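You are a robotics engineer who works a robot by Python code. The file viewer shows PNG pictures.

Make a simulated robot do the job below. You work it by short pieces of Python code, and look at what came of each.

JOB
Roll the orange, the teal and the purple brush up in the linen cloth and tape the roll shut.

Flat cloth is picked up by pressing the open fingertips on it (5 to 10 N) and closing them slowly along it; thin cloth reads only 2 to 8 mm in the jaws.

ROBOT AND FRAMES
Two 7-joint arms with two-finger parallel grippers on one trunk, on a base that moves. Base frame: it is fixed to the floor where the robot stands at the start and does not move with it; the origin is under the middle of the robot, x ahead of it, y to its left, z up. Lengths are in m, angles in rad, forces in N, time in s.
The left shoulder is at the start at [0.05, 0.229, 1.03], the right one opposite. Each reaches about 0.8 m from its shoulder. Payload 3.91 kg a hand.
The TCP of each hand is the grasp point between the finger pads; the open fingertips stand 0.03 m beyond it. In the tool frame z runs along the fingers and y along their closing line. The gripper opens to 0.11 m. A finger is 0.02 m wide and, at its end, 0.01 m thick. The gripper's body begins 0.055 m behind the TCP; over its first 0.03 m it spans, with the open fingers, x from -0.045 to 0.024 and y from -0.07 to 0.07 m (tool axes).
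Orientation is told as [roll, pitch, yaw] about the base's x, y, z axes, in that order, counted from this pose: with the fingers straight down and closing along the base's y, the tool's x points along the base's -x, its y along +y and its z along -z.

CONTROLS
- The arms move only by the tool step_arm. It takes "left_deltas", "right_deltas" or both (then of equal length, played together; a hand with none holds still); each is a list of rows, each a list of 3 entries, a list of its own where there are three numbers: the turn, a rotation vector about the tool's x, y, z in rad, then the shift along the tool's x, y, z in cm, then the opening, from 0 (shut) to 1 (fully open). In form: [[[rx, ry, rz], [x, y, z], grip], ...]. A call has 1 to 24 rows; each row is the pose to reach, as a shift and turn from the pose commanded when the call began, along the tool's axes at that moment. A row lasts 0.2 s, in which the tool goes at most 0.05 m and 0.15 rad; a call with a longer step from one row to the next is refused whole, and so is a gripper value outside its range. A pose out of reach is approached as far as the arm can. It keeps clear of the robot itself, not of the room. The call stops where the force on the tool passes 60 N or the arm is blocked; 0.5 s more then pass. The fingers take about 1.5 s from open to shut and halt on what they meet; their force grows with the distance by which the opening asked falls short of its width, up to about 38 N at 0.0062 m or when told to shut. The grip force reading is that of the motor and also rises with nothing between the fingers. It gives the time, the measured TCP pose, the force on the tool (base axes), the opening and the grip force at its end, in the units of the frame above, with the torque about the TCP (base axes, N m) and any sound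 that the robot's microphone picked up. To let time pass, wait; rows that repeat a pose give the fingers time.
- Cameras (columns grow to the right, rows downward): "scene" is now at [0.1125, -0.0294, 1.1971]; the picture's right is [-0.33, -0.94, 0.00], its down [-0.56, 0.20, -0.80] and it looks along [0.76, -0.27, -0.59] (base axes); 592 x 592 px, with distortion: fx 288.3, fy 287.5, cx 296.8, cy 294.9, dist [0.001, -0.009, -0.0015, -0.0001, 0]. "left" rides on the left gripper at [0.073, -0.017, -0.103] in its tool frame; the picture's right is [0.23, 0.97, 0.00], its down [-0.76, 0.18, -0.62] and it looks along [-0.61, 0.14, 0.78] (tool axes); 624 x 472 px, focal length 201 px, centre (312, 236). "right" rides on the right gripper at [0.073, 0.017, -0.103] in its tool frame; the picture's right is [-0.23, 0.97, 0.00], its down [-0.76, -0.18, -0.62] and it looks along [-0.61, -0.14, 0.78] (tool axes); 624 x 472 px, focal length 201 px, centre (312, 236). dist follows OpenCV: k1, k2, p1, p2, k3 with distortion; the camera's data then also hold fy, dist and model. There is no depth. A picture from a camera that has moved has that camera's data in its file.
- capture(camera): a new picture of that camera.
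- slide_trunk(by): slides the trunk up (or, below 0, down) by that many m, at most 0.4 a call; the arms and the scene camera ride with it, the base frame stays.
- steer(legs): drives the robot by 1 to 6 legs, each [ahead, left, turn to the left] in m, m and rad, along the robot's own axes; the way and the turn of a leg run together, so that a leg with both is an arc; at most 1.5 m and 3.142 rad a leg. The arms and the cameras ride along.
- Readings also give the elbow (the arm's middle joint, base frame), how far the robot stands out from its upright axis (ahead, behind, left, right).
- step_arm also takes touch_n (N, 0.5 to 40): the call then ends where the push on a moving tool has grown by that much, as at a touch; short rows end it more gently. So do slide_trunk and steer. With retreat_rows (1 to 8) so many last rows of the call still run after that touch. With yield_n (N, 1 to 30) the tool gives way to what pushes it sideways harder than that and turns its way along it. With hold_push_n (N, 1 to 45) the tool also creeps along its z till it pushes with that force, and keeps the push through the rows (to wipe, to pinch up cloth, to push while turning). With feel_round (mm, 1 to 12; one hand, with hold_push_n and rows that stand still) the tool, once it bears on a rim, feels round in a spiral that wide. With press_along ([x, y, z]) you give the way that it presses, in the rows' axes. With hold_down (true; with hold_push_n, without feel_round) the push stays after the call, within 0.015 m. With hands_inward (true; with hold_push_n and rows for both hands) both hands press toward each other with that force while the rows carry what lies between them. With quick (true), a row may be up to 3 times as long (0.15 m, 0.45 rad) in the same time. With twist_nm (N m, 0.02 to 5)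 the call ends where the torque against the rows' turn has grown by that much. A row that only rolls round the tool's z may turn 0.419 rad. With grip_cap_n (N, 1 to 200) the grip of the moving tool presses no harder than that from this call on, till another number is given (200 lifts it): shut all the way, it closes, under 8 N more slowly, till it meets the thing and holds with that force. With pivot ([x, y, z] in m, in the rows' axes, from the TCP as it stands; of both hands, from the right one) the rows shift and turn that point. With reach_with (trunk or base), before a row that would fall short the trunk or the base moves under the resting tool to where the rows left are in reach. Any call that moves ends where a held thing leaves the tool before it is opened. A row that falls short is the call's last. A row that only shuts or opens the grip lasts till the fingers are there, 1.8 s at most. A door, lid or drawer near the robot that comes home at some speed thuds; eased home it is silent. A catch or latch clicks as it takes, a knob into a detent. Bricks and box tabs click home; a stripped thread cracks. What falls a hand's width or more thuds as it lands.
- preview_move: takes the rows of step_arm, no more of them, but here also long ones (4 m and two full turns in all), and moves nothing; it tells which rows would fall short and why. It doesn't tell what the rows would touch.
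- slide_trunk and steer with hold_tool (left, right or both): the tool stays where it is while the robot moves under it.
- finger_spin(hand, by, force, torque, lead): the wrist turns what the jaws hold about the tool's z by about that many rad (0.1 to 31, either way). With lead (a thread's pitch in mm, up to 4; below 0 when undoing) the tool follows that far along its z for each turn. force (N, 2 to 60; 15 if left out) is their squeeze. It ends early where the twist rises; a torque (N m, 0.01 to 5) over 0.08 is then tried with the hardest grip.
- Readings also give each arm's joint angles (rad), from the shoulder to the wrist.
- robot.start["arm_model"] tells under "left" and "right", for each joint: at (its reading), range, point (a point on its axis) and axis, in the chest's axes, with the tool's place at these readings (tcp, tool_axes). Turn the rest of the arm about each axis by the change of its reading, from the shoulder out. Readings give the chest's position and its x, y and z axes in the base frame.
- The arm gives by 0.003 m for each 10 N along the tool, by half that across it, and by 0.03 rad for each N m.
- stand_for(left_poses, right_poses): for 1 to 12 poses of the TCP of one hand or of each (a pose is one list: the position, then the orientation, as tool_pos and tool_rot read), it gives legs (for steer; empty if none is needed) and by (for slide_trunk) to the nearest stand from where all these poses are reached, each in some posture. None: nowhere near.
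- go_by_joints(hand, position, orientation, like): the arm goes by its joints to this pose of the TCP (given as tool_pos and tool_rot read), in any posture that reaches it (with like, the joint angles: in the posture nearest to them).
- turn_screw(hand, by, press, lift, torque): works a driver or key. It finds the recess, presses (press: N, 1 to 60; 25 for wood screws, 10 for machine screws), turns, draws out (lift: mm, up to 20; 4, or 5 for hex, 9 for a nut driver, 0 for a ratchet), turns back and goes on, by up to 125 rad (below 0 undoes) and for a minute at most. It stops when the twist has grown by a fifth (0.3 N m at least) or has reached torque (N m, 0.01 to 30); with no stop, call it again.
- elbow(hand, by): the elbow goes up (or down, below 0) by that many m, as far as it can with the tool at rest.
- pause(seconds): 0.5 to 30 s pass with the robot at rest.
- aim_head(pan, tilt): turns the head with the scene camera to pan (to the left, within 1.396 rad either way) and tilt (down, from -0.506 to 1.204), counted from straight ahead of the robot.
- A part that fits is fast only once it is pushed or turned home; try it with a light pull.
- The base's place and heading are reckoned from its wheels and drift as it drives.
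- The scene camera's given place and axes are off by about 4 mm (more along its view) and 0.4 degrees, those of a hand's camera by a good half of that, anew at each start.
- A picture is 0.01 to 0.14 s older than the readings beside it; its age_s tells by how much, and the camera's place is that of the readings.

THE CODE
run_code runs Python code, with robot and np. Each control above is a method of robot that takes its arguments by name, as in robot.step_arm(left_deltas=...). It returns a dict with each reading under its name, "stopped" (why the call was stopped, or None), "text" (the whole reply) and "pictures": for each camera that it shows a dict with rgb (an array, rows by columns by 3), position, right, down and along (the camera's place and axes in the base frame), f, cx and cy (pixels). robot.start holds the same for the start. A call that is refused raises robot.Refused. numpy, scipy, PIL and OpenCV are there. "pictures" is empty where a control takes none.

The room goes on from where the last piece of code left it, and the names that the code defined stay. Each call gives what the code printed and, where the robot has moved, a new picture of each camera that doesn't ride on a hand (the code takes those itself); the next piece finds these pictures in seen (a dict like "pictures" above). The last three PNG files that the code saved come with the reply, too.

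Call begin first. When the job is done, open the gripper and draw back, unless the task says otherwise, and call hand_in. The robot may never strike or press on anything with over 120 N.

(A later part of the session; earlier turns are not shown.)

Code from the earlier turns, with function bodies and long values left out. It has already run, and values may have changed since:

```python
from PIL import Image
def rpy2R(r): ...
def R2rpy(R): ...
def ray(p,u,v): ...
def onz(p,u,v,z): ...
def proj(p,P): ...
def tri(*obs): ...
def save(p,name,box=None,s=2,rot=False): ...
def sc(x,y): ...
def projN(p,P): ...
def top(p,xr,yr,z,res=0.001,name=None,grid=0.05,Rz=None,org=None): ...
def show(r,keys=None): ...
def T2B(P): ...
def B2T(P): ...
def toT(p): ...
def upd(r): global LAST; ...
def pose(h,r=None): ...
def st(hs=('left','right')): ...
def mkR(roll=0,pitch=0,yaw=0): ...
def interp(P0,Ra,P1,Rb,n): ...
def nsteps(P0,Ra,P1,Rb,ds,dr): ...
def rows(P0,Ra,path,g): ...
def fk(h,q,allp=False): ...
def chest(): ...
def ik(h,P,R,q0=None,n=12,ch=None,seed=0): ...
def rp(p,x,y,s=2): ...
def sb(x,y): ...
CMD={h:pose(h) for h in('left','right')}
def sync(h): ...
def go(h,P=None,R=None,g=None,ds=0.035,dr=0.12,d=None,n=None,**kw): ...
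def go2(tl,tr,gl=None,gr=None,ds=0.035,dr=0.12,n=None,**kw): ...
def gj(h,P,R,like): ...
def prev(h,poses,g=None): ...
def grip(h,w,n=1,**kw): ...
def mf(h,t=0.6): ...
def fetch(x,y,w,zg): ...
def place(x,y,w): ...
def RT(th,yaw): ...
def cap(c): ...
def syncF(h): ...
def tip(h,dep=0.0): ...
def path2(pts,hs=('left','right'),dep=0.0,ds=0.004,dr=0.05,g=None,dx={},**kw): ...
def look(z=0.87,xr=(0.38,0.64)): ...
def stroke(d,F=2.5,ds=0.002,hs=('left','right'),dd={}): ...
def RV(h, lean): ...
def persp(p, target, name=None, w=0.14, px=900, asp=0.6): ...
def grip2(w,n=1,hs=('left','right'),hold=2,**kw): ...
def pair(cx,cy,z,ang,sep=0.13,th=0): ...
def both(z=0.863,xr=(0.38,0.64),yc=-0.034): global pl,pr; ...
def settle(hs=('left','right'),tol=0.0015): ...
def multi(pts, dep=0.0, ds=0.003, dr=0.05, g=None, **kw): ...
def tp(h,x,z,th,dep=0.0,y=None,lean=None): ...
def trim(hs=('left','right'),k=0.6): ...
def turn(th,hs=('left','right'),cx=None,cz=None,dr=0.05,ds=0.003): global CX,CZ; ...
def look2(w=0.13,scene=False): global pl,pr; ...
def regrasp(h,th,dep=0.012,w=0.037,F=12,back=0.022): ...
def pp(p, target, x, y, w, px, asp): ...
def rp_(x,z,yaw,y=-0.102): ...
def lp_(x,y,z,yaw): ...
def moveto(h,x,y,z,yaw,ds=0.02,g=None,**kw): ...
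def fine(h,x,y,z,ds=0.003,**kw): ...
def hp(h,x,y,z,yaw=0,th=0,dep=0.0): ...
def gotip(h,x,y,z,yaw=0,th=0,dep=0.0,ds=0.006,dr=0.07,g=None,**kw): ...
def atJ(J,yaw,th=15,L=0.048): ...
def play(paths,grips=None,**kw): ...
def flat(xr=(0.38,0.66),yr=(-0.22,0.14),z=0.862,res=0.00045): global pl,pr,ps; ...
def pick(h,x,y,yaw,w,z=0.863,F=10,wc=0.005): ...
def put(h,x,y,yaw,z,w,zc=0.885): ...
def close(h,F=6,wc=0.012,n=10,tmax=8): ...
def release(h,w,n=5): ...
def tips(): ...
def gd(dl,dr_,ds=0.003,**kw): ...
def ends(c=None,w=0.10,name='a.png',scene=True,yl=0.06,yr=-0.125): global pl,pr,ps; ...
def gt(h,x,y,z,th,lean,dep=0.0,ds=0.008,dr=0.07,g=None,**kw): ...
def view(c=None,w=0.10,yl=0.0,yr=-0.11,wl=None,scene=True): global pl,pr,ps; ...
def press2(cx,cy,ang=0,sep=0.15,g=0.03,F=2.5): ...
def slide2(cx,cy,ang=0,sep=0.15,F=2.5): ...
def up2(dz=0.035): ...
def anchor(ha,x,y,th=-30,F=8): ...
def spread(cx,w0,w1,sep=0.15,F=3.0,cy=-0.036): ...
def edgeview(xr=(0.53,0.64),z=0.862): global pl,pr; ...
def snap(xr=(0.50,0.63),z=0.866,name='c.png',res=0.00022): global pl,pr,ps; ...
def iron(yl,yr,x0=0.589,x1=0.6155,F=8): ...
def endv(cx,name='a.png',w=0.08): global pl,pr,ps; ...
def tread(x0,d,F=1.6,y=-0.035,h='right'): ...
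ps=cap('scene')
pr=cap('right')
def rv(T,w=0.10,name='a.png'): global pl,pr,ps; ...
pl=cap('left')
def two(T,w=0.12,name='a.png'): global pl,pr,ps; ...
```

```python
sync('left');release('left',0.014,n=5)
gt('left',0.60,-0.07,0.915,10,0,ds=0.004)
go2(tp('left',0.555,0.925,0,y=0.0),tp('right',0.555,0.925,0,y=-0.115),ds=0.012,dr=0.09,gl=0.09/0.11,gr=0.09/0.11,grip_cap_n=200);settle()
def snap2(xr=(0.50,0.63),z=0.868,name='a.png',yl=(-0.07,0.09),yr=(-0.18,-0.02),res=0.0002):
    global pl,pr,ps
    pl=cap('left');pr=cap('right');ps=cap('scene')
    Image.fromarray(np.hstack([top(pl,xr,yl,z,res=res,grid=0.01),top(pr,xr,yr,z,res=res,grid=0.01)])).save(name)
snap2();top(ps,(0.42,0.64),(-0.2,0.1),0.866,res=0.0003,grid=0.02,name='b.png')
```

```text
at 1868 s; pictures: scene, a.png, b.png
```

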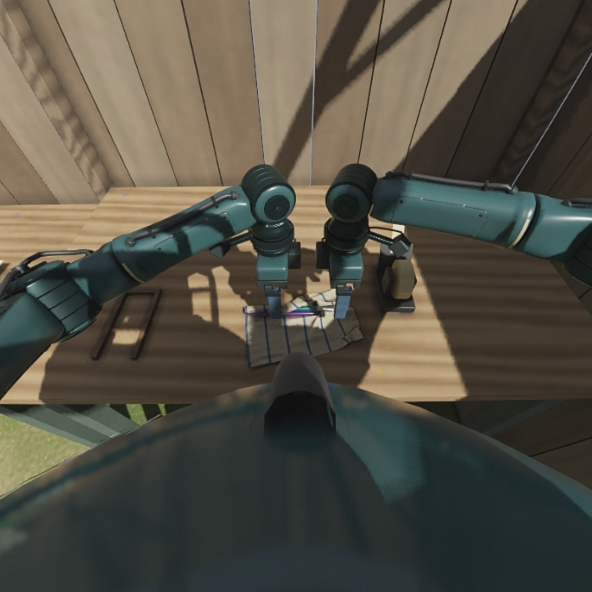

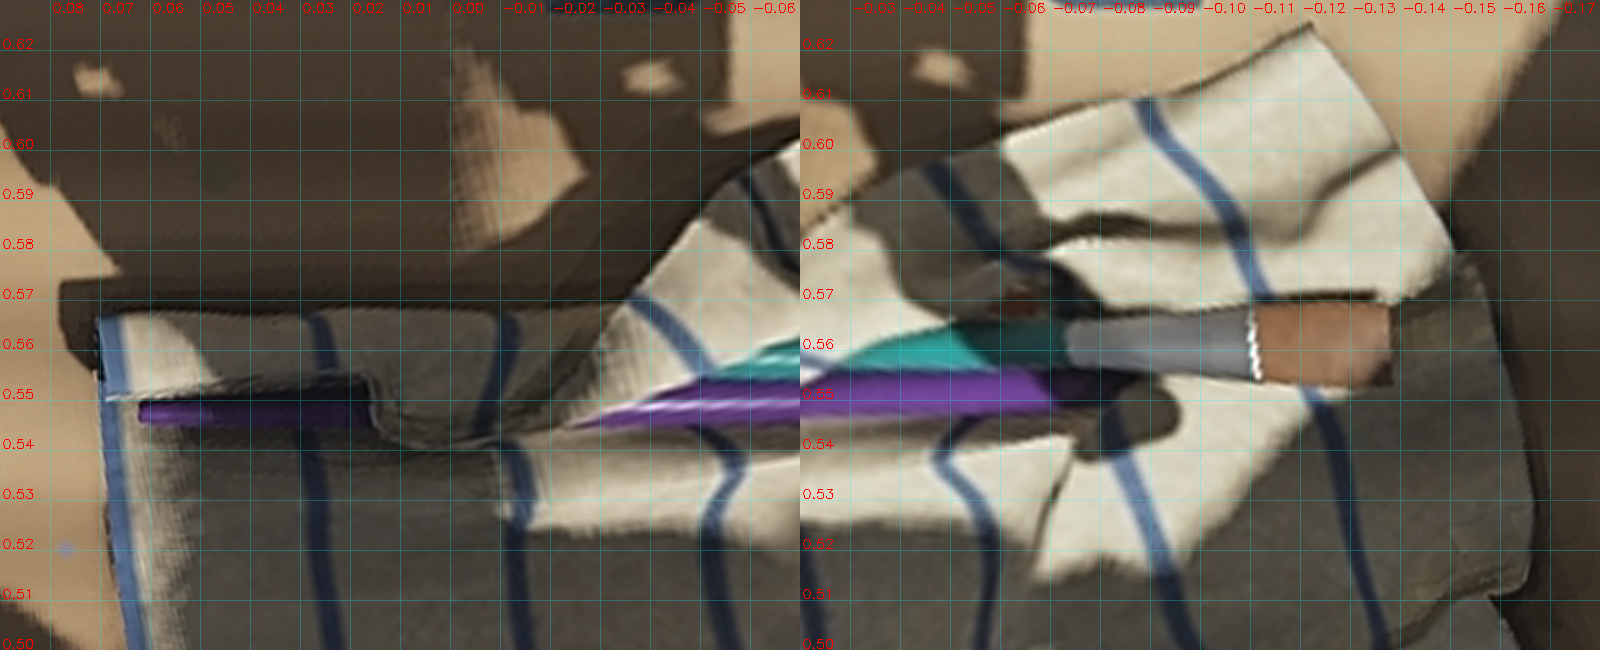

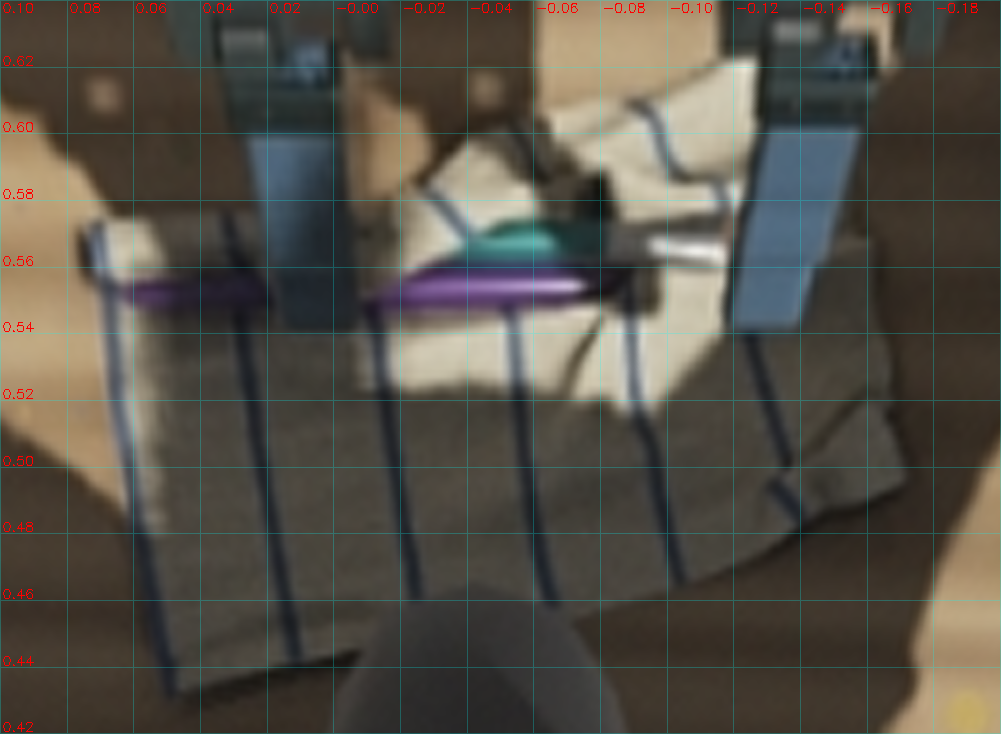

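```python
def ob(p,x,y,z): return (p,*proj(p,[x,y,z]))
print(tri(ob(pr,0.561,-0.0738,0.868),ob(ps,0.5665,-0.084,0.866)))
print(tri(ob(pr,0.5605,-0.111,0.868),ob(ps,0.565,-0.118,0.866)))
gt('left',0.555,0.085,0.915,0,45,g=0.08,dr=0.1,ds=0.012)
pl=cap('left');persp(pl,[0.557,0.055,0.870],w=0.07,px=900,asp=0.8,name='b.png')
gt('right',0.559,-0.072,0.90,0,0,g=0.018);settle(['right']);trim(['right'],0.7)
two([0.559,-0.075,0.878],w=0.09);print(tip('right'))
```

```text
(array([ 0.5587, -0.0819,  0.8791]), [[0.8, -1.4], [-0.5, -0.6]])
(array([ 0.5588, -0.1155,  0.8763]), [[0.6, -1.3], [-0.5, -0.4]])
[ 0.5596 -0.0718  0.9001]
at 1872 s; pictures: scene, b.png, a.png
```

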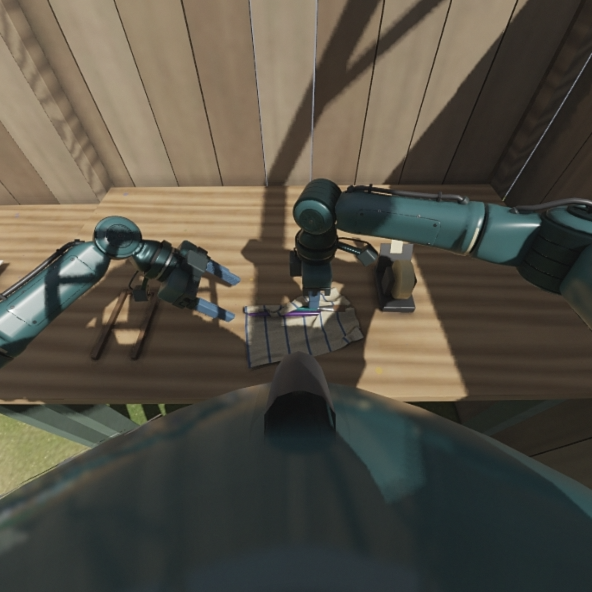

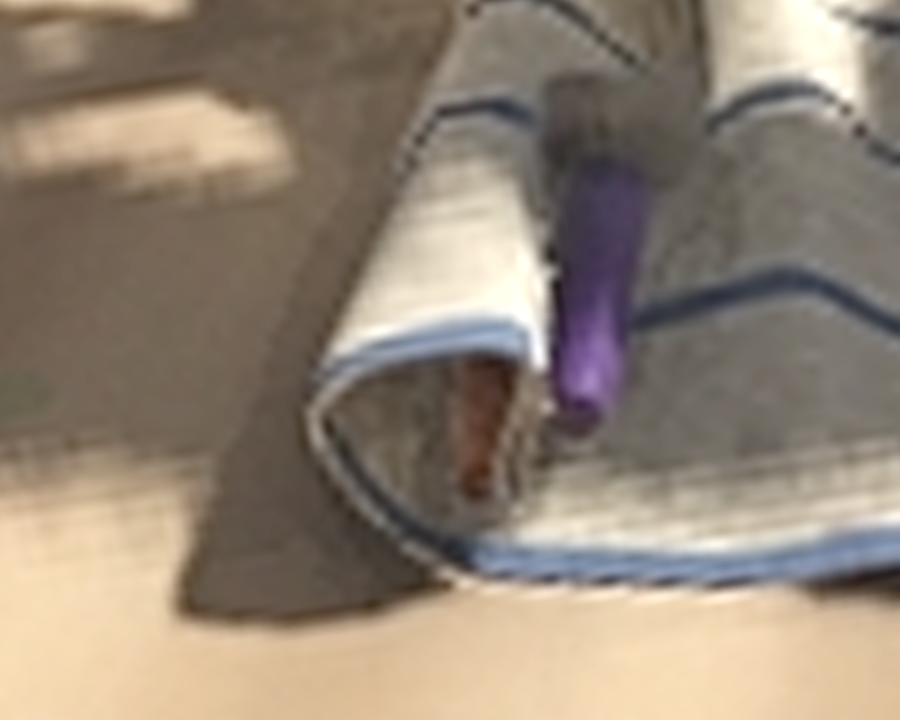

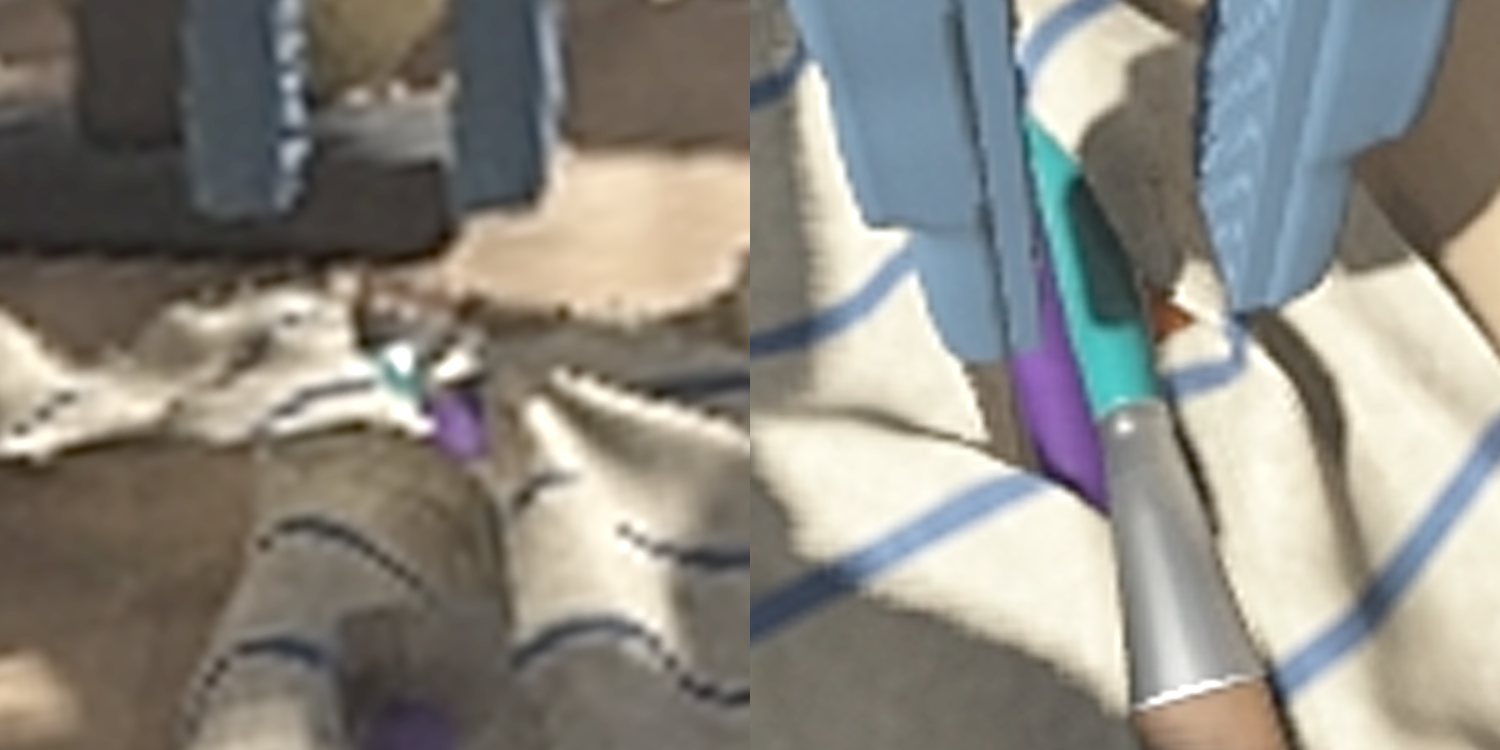

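```python
fine('right',0.558,-0.072,0.882,ds=0.003,touch_n=1.2)
fine('right',0.558,-0.072,0.8745,ds=0.0015,touch_n=1.0);print(tip('right'))
close('right',F=10,wc=0.004,n=8)
two([0.559,-0.075,0.878],w=0.09,name='c.png')
go('right',d=[0,-0.03,0.006],ds=0.002,touch_n=1.5);st(['right'])
ps=cap('scene');top(ps,(0.42,0.64),(-0.2,0.1),0.866,res=0.0003,grid=0.02,name='b.png')
two([0.559,-0.06,0.878],w=0.16)
```

```text
[ 0.5579 -0.074   0.8735]
closed right 0.0092 9.4 [ 0.3 -0.8  0.5]
right pos [ 0.5568 -0.1047  0.9095] rpy [0.007 0.004 1.569] F [-0.4  0.3 -1. ] M [-0.04  0.   -0.04] open 0.0091 gf 9.7
  t 1886.7 stopped None
at 1887 s; pictures: scene, c.png, b.png, a.png
```

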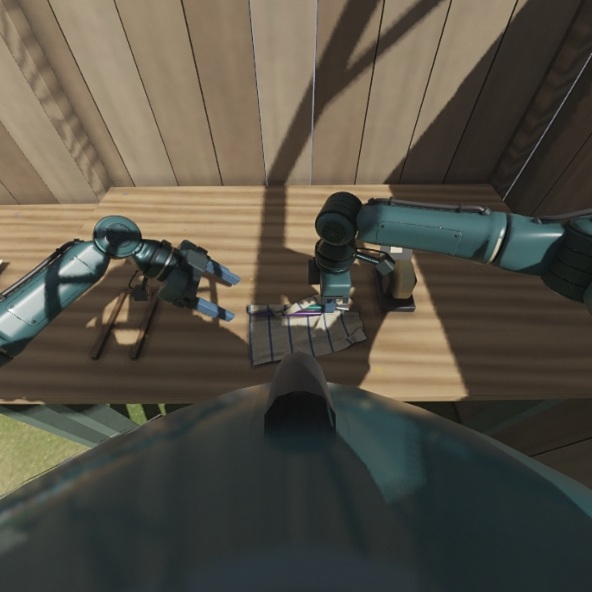

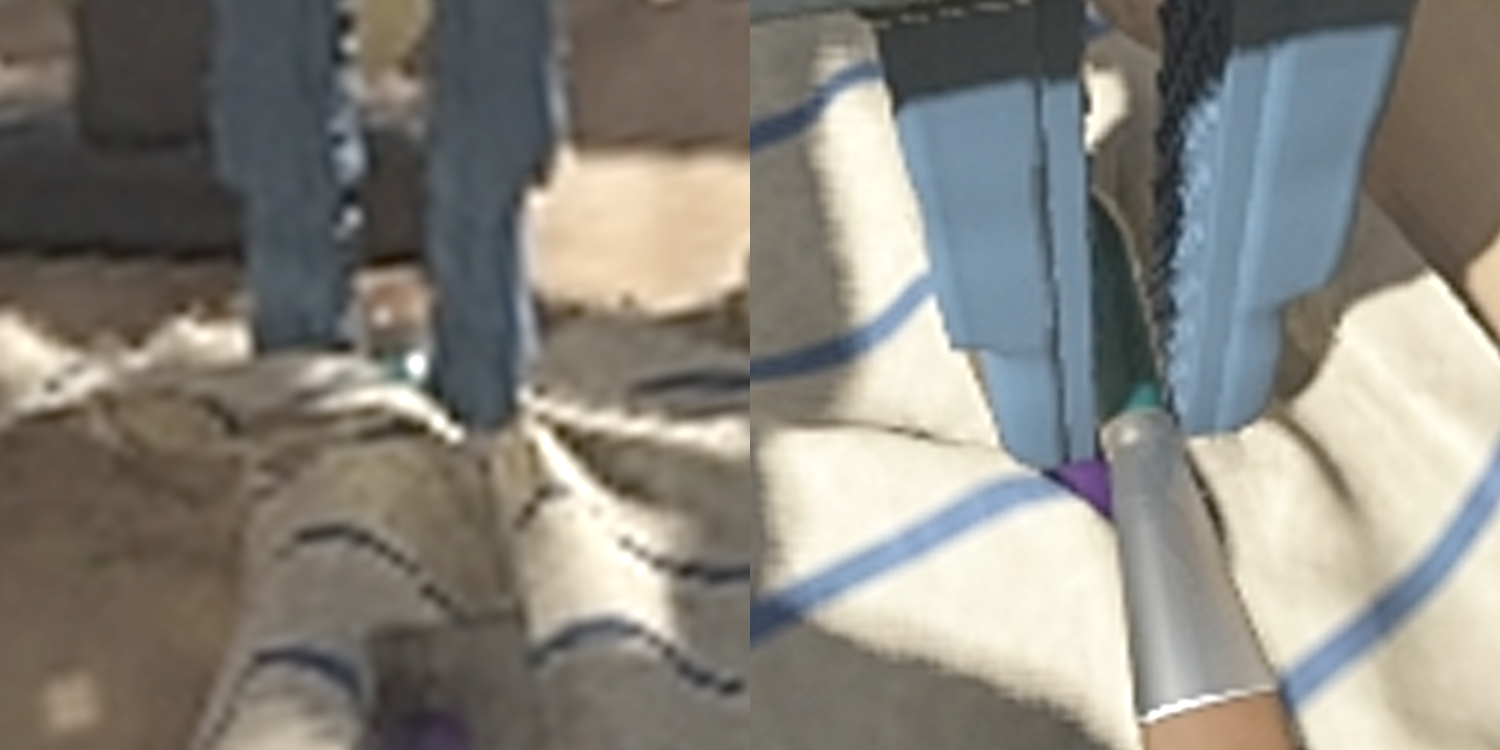

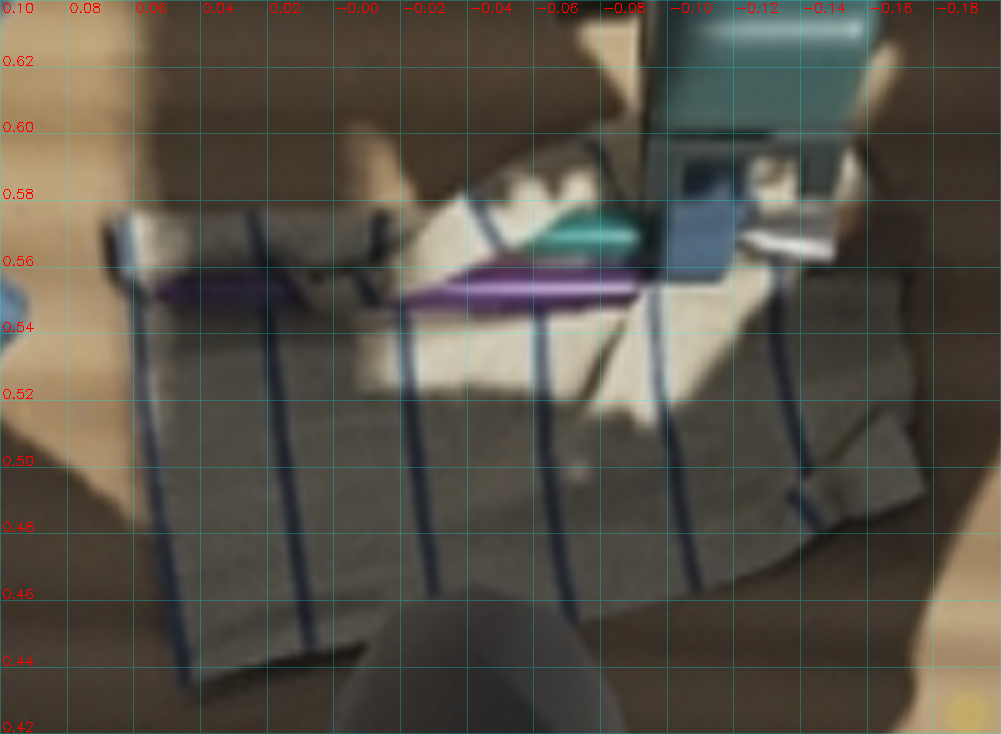

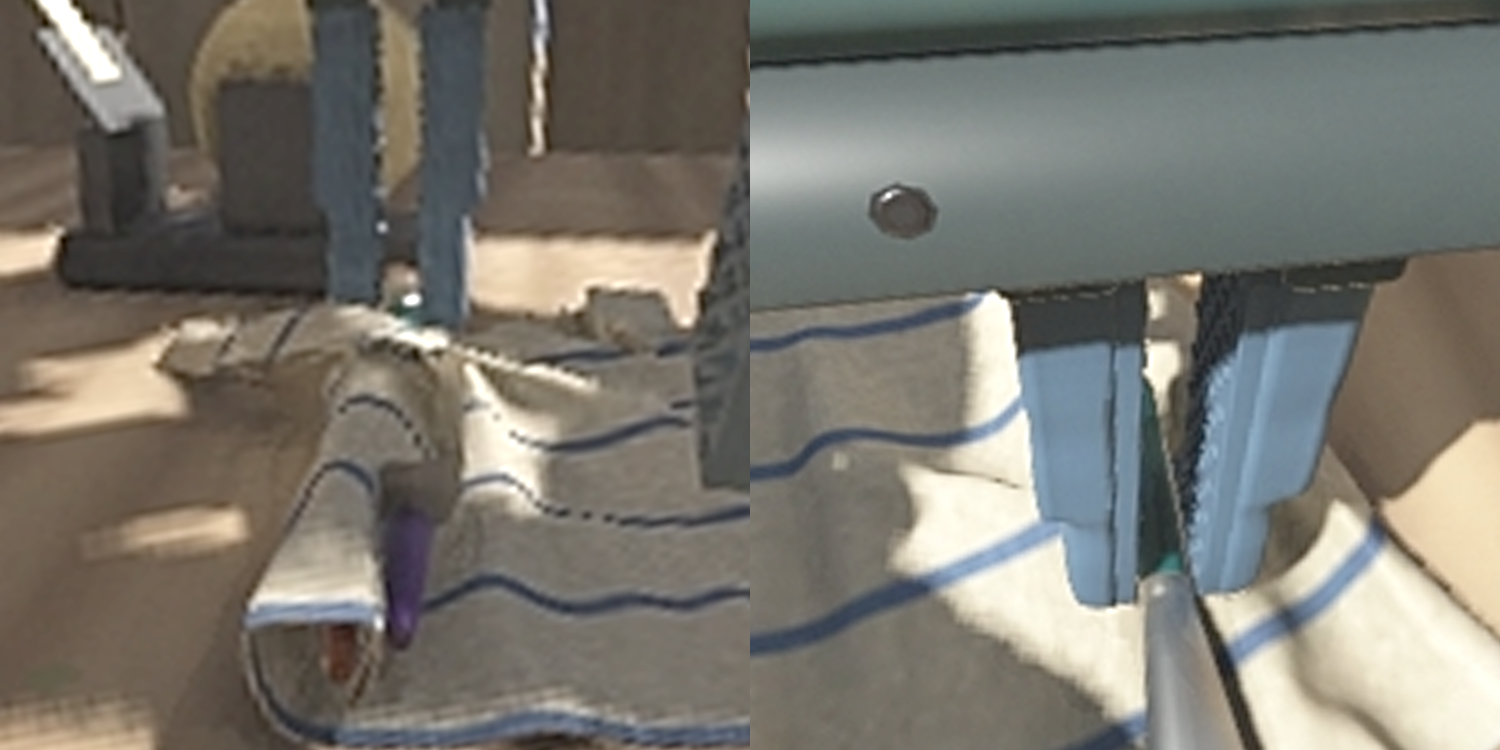

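```python
go('right',d=[0,-0.045,0.008],ds=0.002,touch_n=1.5);st(['right'])
ps=cap('scene');top(ps,(0.42,0.64),(-0.24,0.1),0.866,res=0.0003,grid=0.02,name='c.png')
go('right',d=[-0.008,-0.004,0.025],ds=0.002,touch_n=1.5);st(['right'])
ps=cap('scene');top(ps,(0.42,0.64),(-0.24,0.1),0.866,res=0.0003,grid=0.02,name='b.png')
two([0.559,-0.06,0.878],w=0.16)
```

```text
right pos [ 0.5575 -0.149   0.9182] rpy [0.007 0.004 1.569] F [-0.2  0.7 -0.5] M [-0.02  0.01 -0.02] open 0.0094 gf 9.8
  t 1892.2 stopped None
right pos [ 0.5492 -0.1525  0.9436] rpy [0.007 0.004 1.569] F [ 0.5  0.  -0.1] M [ 0.04  0.01 -0.03] open 0.0094 gf 9.7
  t 1895.3 stopped None
at 1895 s; pictures: scene, c.png, b.png, a.png
```

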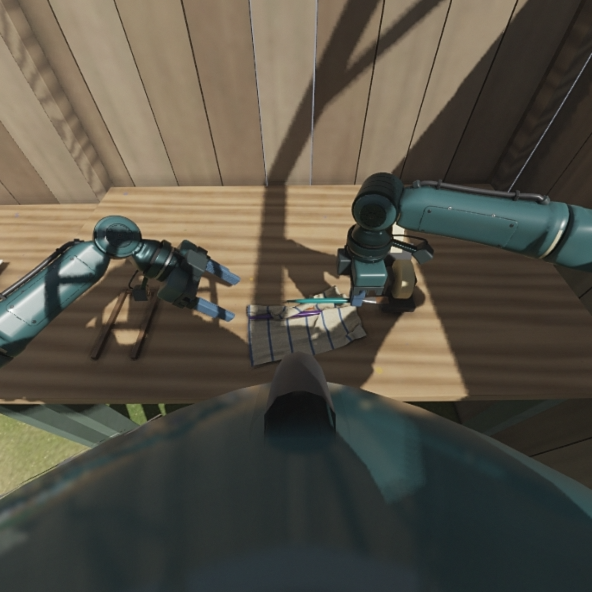

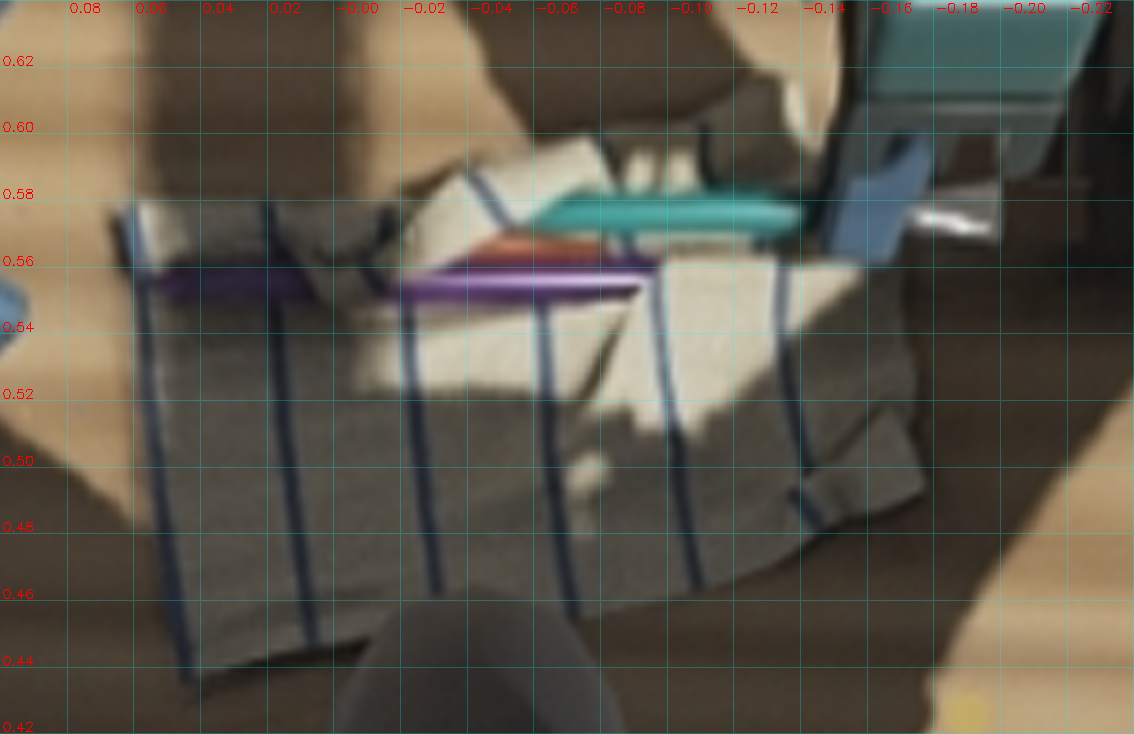

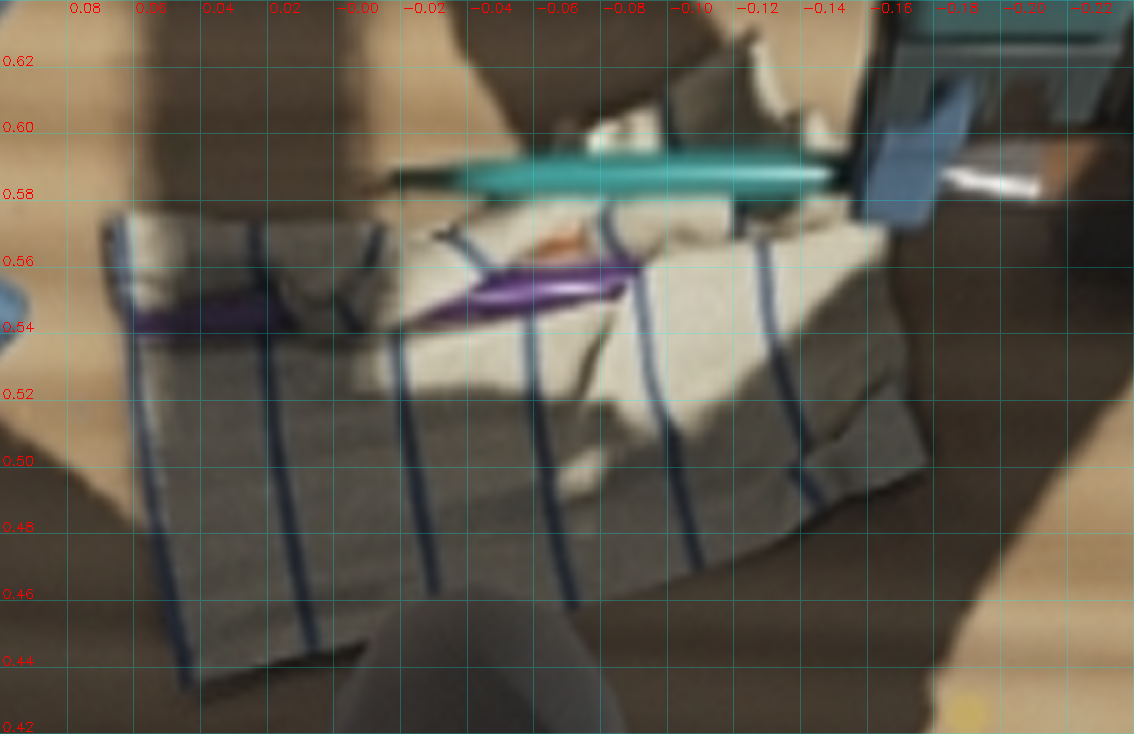

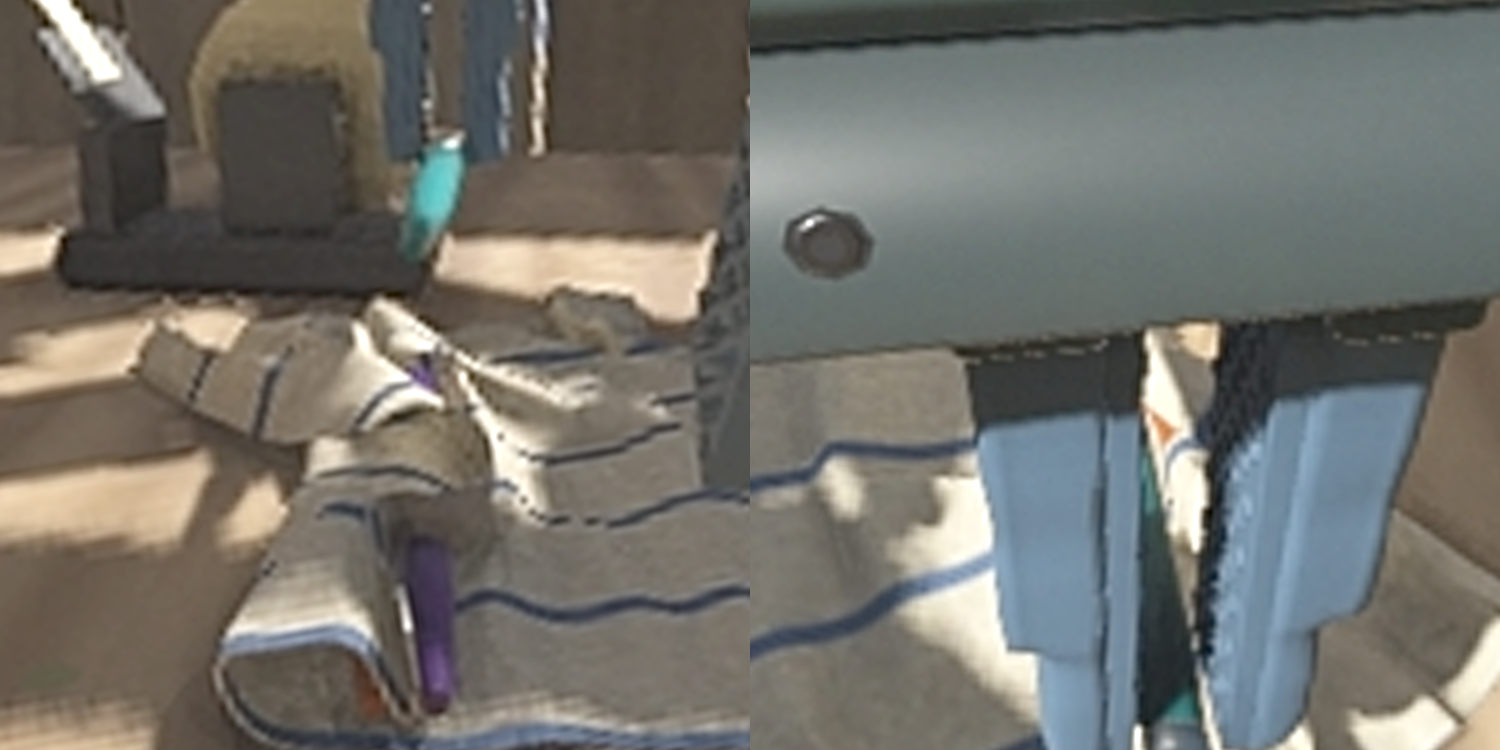

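```python
go('right',d=[-0.08,0,0.01],ds=0.008)
gt('right',0.47,-0.35,0.92,0,0,ds=0.012)
gt('right',0.47,-0.35,0.885,0,0,ds=0.005);trim(['right'],0.7)
go('right',d=[0,0,0.8645-tip('right')[2]],ds=0.0015,touch_n=1.5);print(tip('right'))
release('right',0.02,n=6)
go('right',d=[0,0,0.04],ds=0.006)
pr=cap('right');top(pr,(0.42,0.52),(-0.44,-0.24),0.865,res=0.0002,grid=0.01,name='b.png')
gt('right',0.47,-0.15,0.95,0,0,ds=0.02,g=0.09)
gt('left',0.555,0.03,0.93,0,0,dr=0.1,ds=0.012,g=0.09)
go2(tp('left',0.555,0.925,0,y=0.0),tp('right',0.555,0.925,0,y=-0.115),ds=0.012,dr=0.09);settle()
snap2()
```

```text
[ 0.4686 -0.3495  0.8657]
at 1917 s; pictures: scene, b.png, a.png
```

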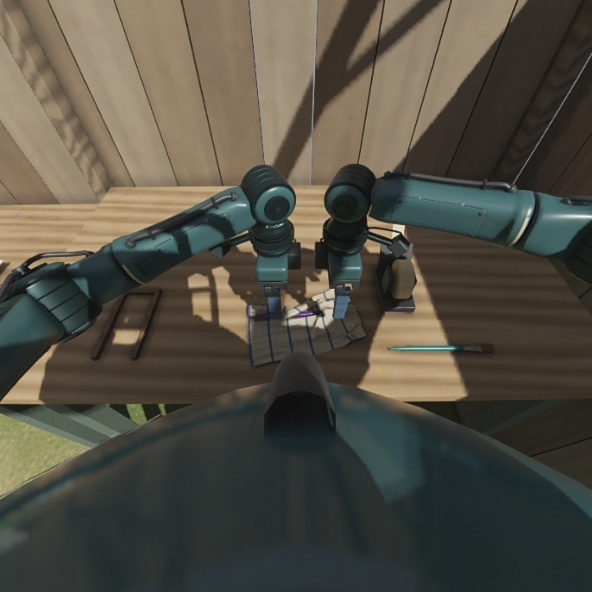

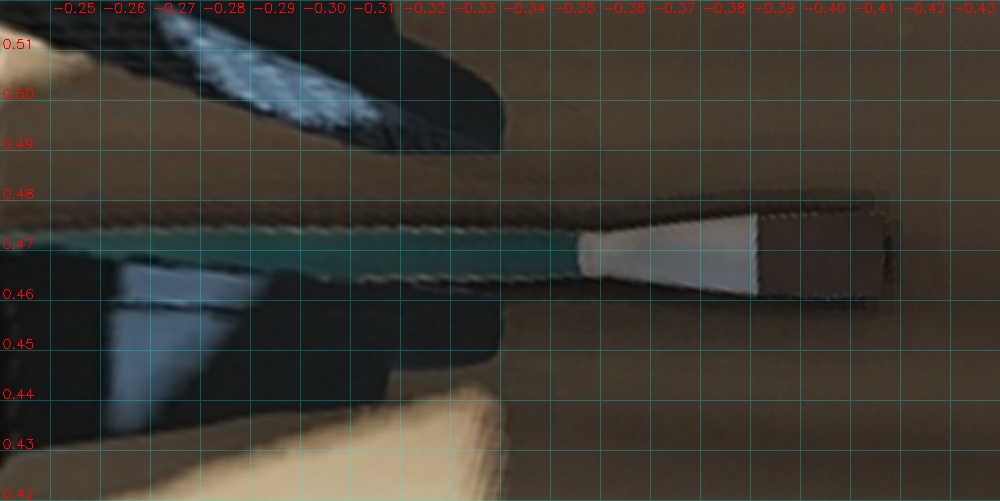

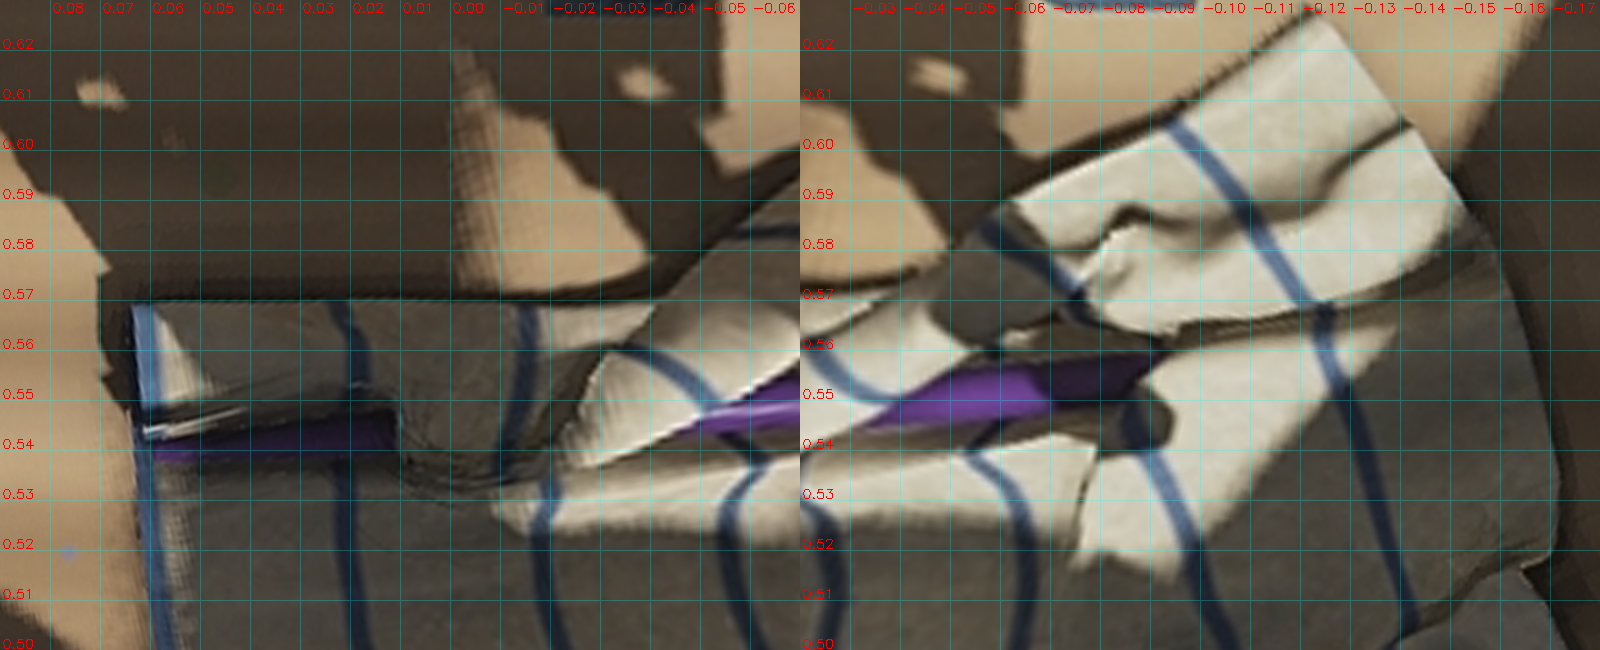

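```python
go2(tp('left',0.561,0.90,0,y=0.036,lean=5),tp('right',0.556,0.90,0,y=-0.066,lean=3),ds=0.008,gl=0.028/0.11,gr=0.036/0.11);settle();trim(k=0.7)
fine('right',0.556,-0.066,0.870,ds=0.003,touch_n=1.5)
fine('right',0.556,-0.066,0.8645,ds=0.0015,touch_n=1.5);print(tip('right'))
close('right',F=6,wc=0.016,n=10)
fine('left',0.561,0.036,0.882,ds=0.003,touch_n=1.5);print(tip('left'))
pl=cap('left');pr=cap('right')
a=persp(pl,[0.555,0.04,0.872],w=0.08,px=750,asp=1.0);b=persp(pr,[0.555,-0.075,0.872],w=0.08,px=750,asp=1.0)
Image.fromarray(np.hstack([a,b])).save('a.png');top(pl,(0.52,0.60),(-0.01,0.08),0.873,res=0.0001,grid=0.01,name='b.png')
```

```text
[ 0.5572 -0.0659  0.8643]
closed right 0.0238 6.3 [0.6 0.4 1.6]
[0.5602 0.0366 0.8818]
at 1930 s; pictures: scene, a.png, b.png
```

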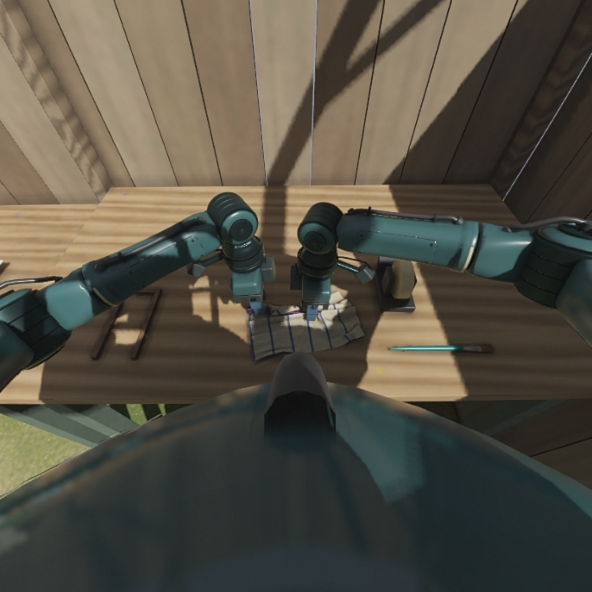

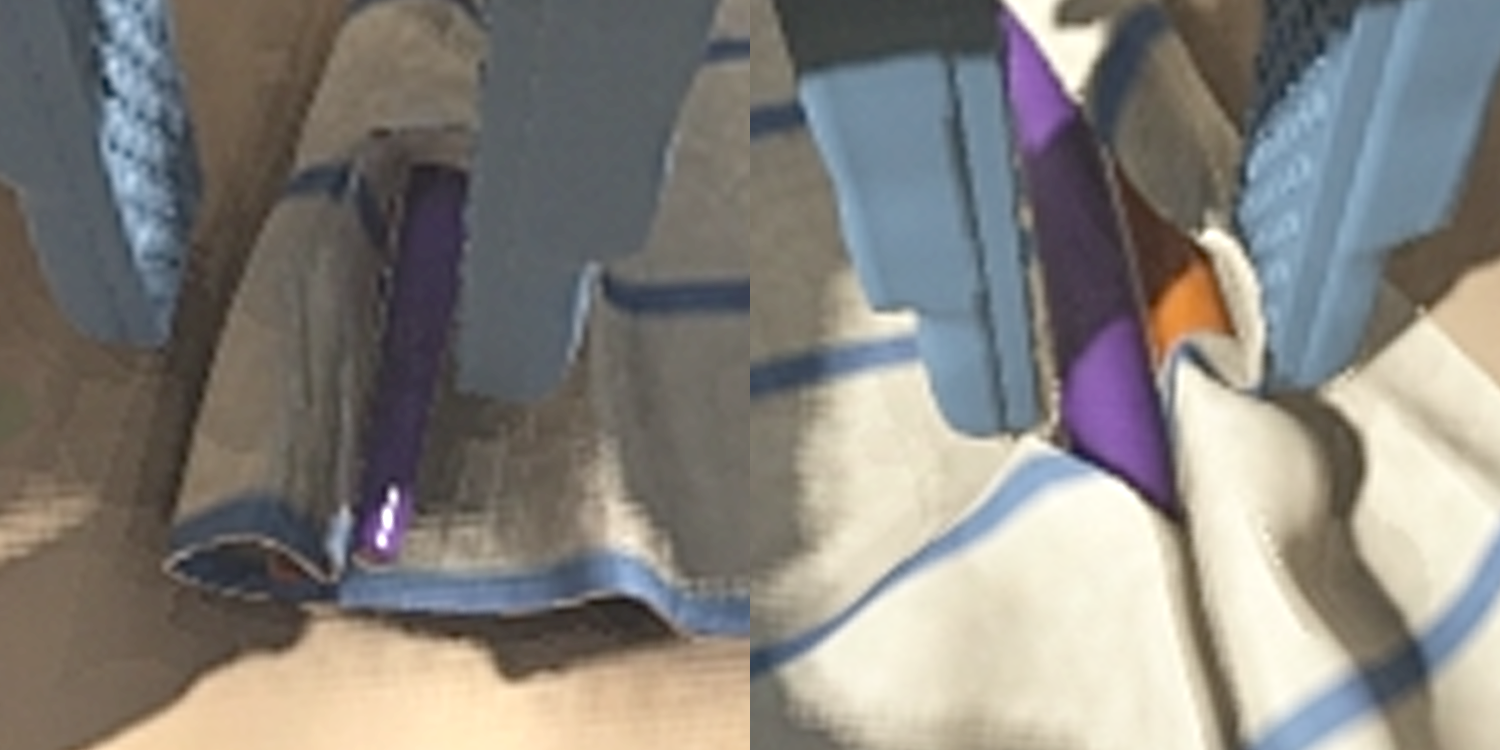

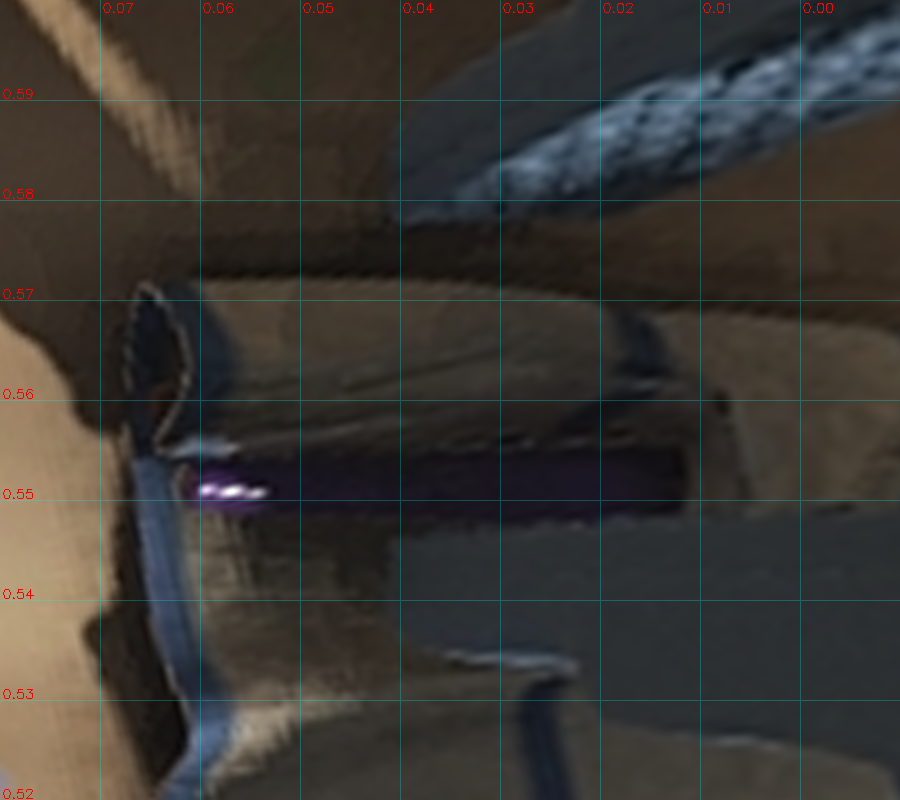

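```python
fine('left',0.564,0.034,0.882,ds=0.002)
fine('left',0.564,0.034,0.8735,ds=0.0015,touch_n=1.2);print(tip('left'))
grip('left',0.0,n=12,grip_cap_n=20);settle(['left']);st()
pl=cap('left');persp(pl,[0.555,0.03,0.872],w=0.09,px=900,asp=0.9,name='a.png')
```

```text
[0.5641 0.0341 0.8745]
left pos [0.5645 0.037  0.9045] rpy [-1.000e-03 -8.800e-02 -1.569e+00] F [0.1 0.6 0.2] M [-0.02 -0.02 -0.02] open 0.0024 gf 19.8
right pos [ 0.5568 -0.0674  0.8942] rpy [ 0.003 -0.045  1.567] F [ 0.9  0.7 -0.3] M [-0.01  0.03 -0.03] open 0.0163 gf 0.4
  t 1937.1 stopped None
at 1937 s; pictures: scene, a.png
```

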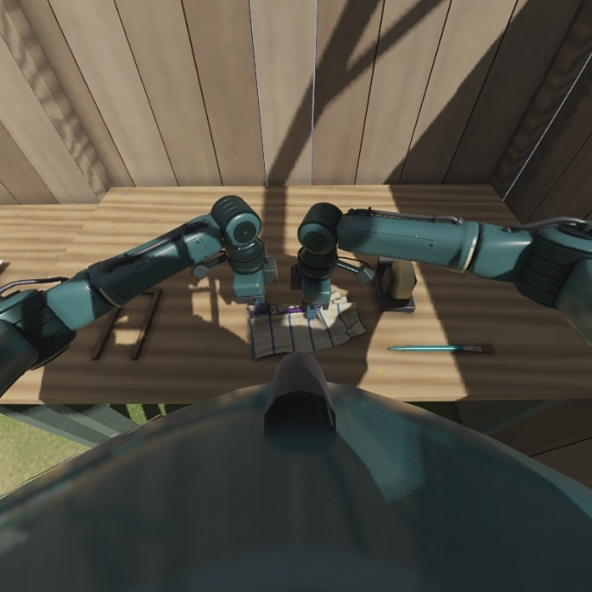

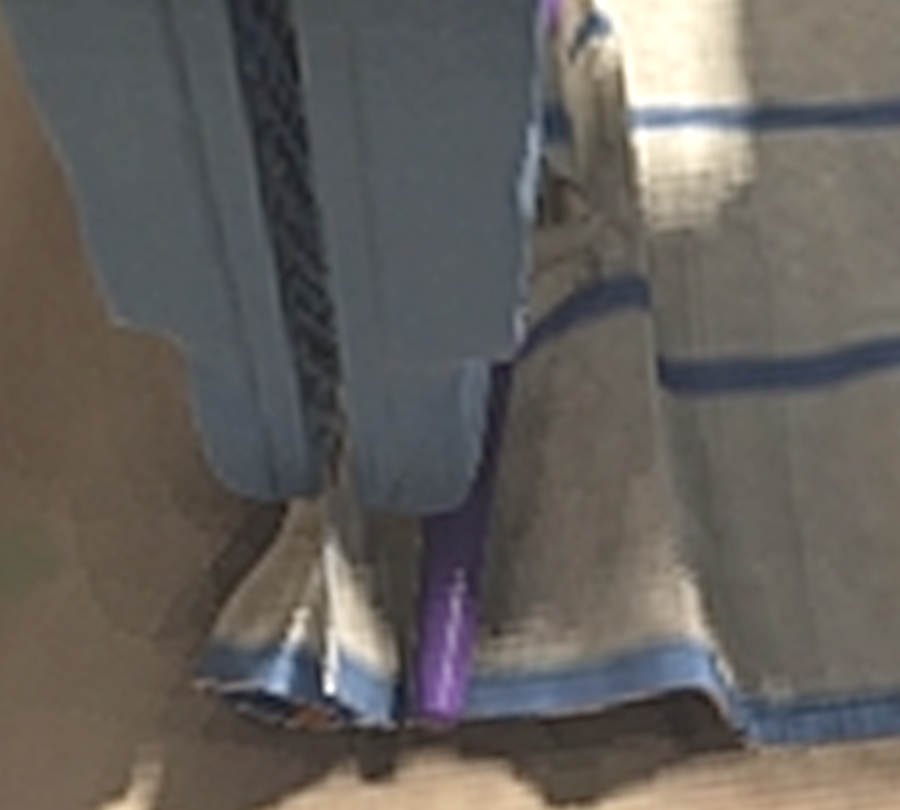

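```python
pr=cap('right');persp(pr,[0.555,-0.075,0.872],w=0.10,px=900,asp=0.9,name='a.png')
ps=cap('scene');top(ps,(0.46,0.64),(-0.2,0.1),0.866,res=0.00025,grid=0.02,name='b.png')
```

```text
at 1937 s; pictures: a.png, b.png
```

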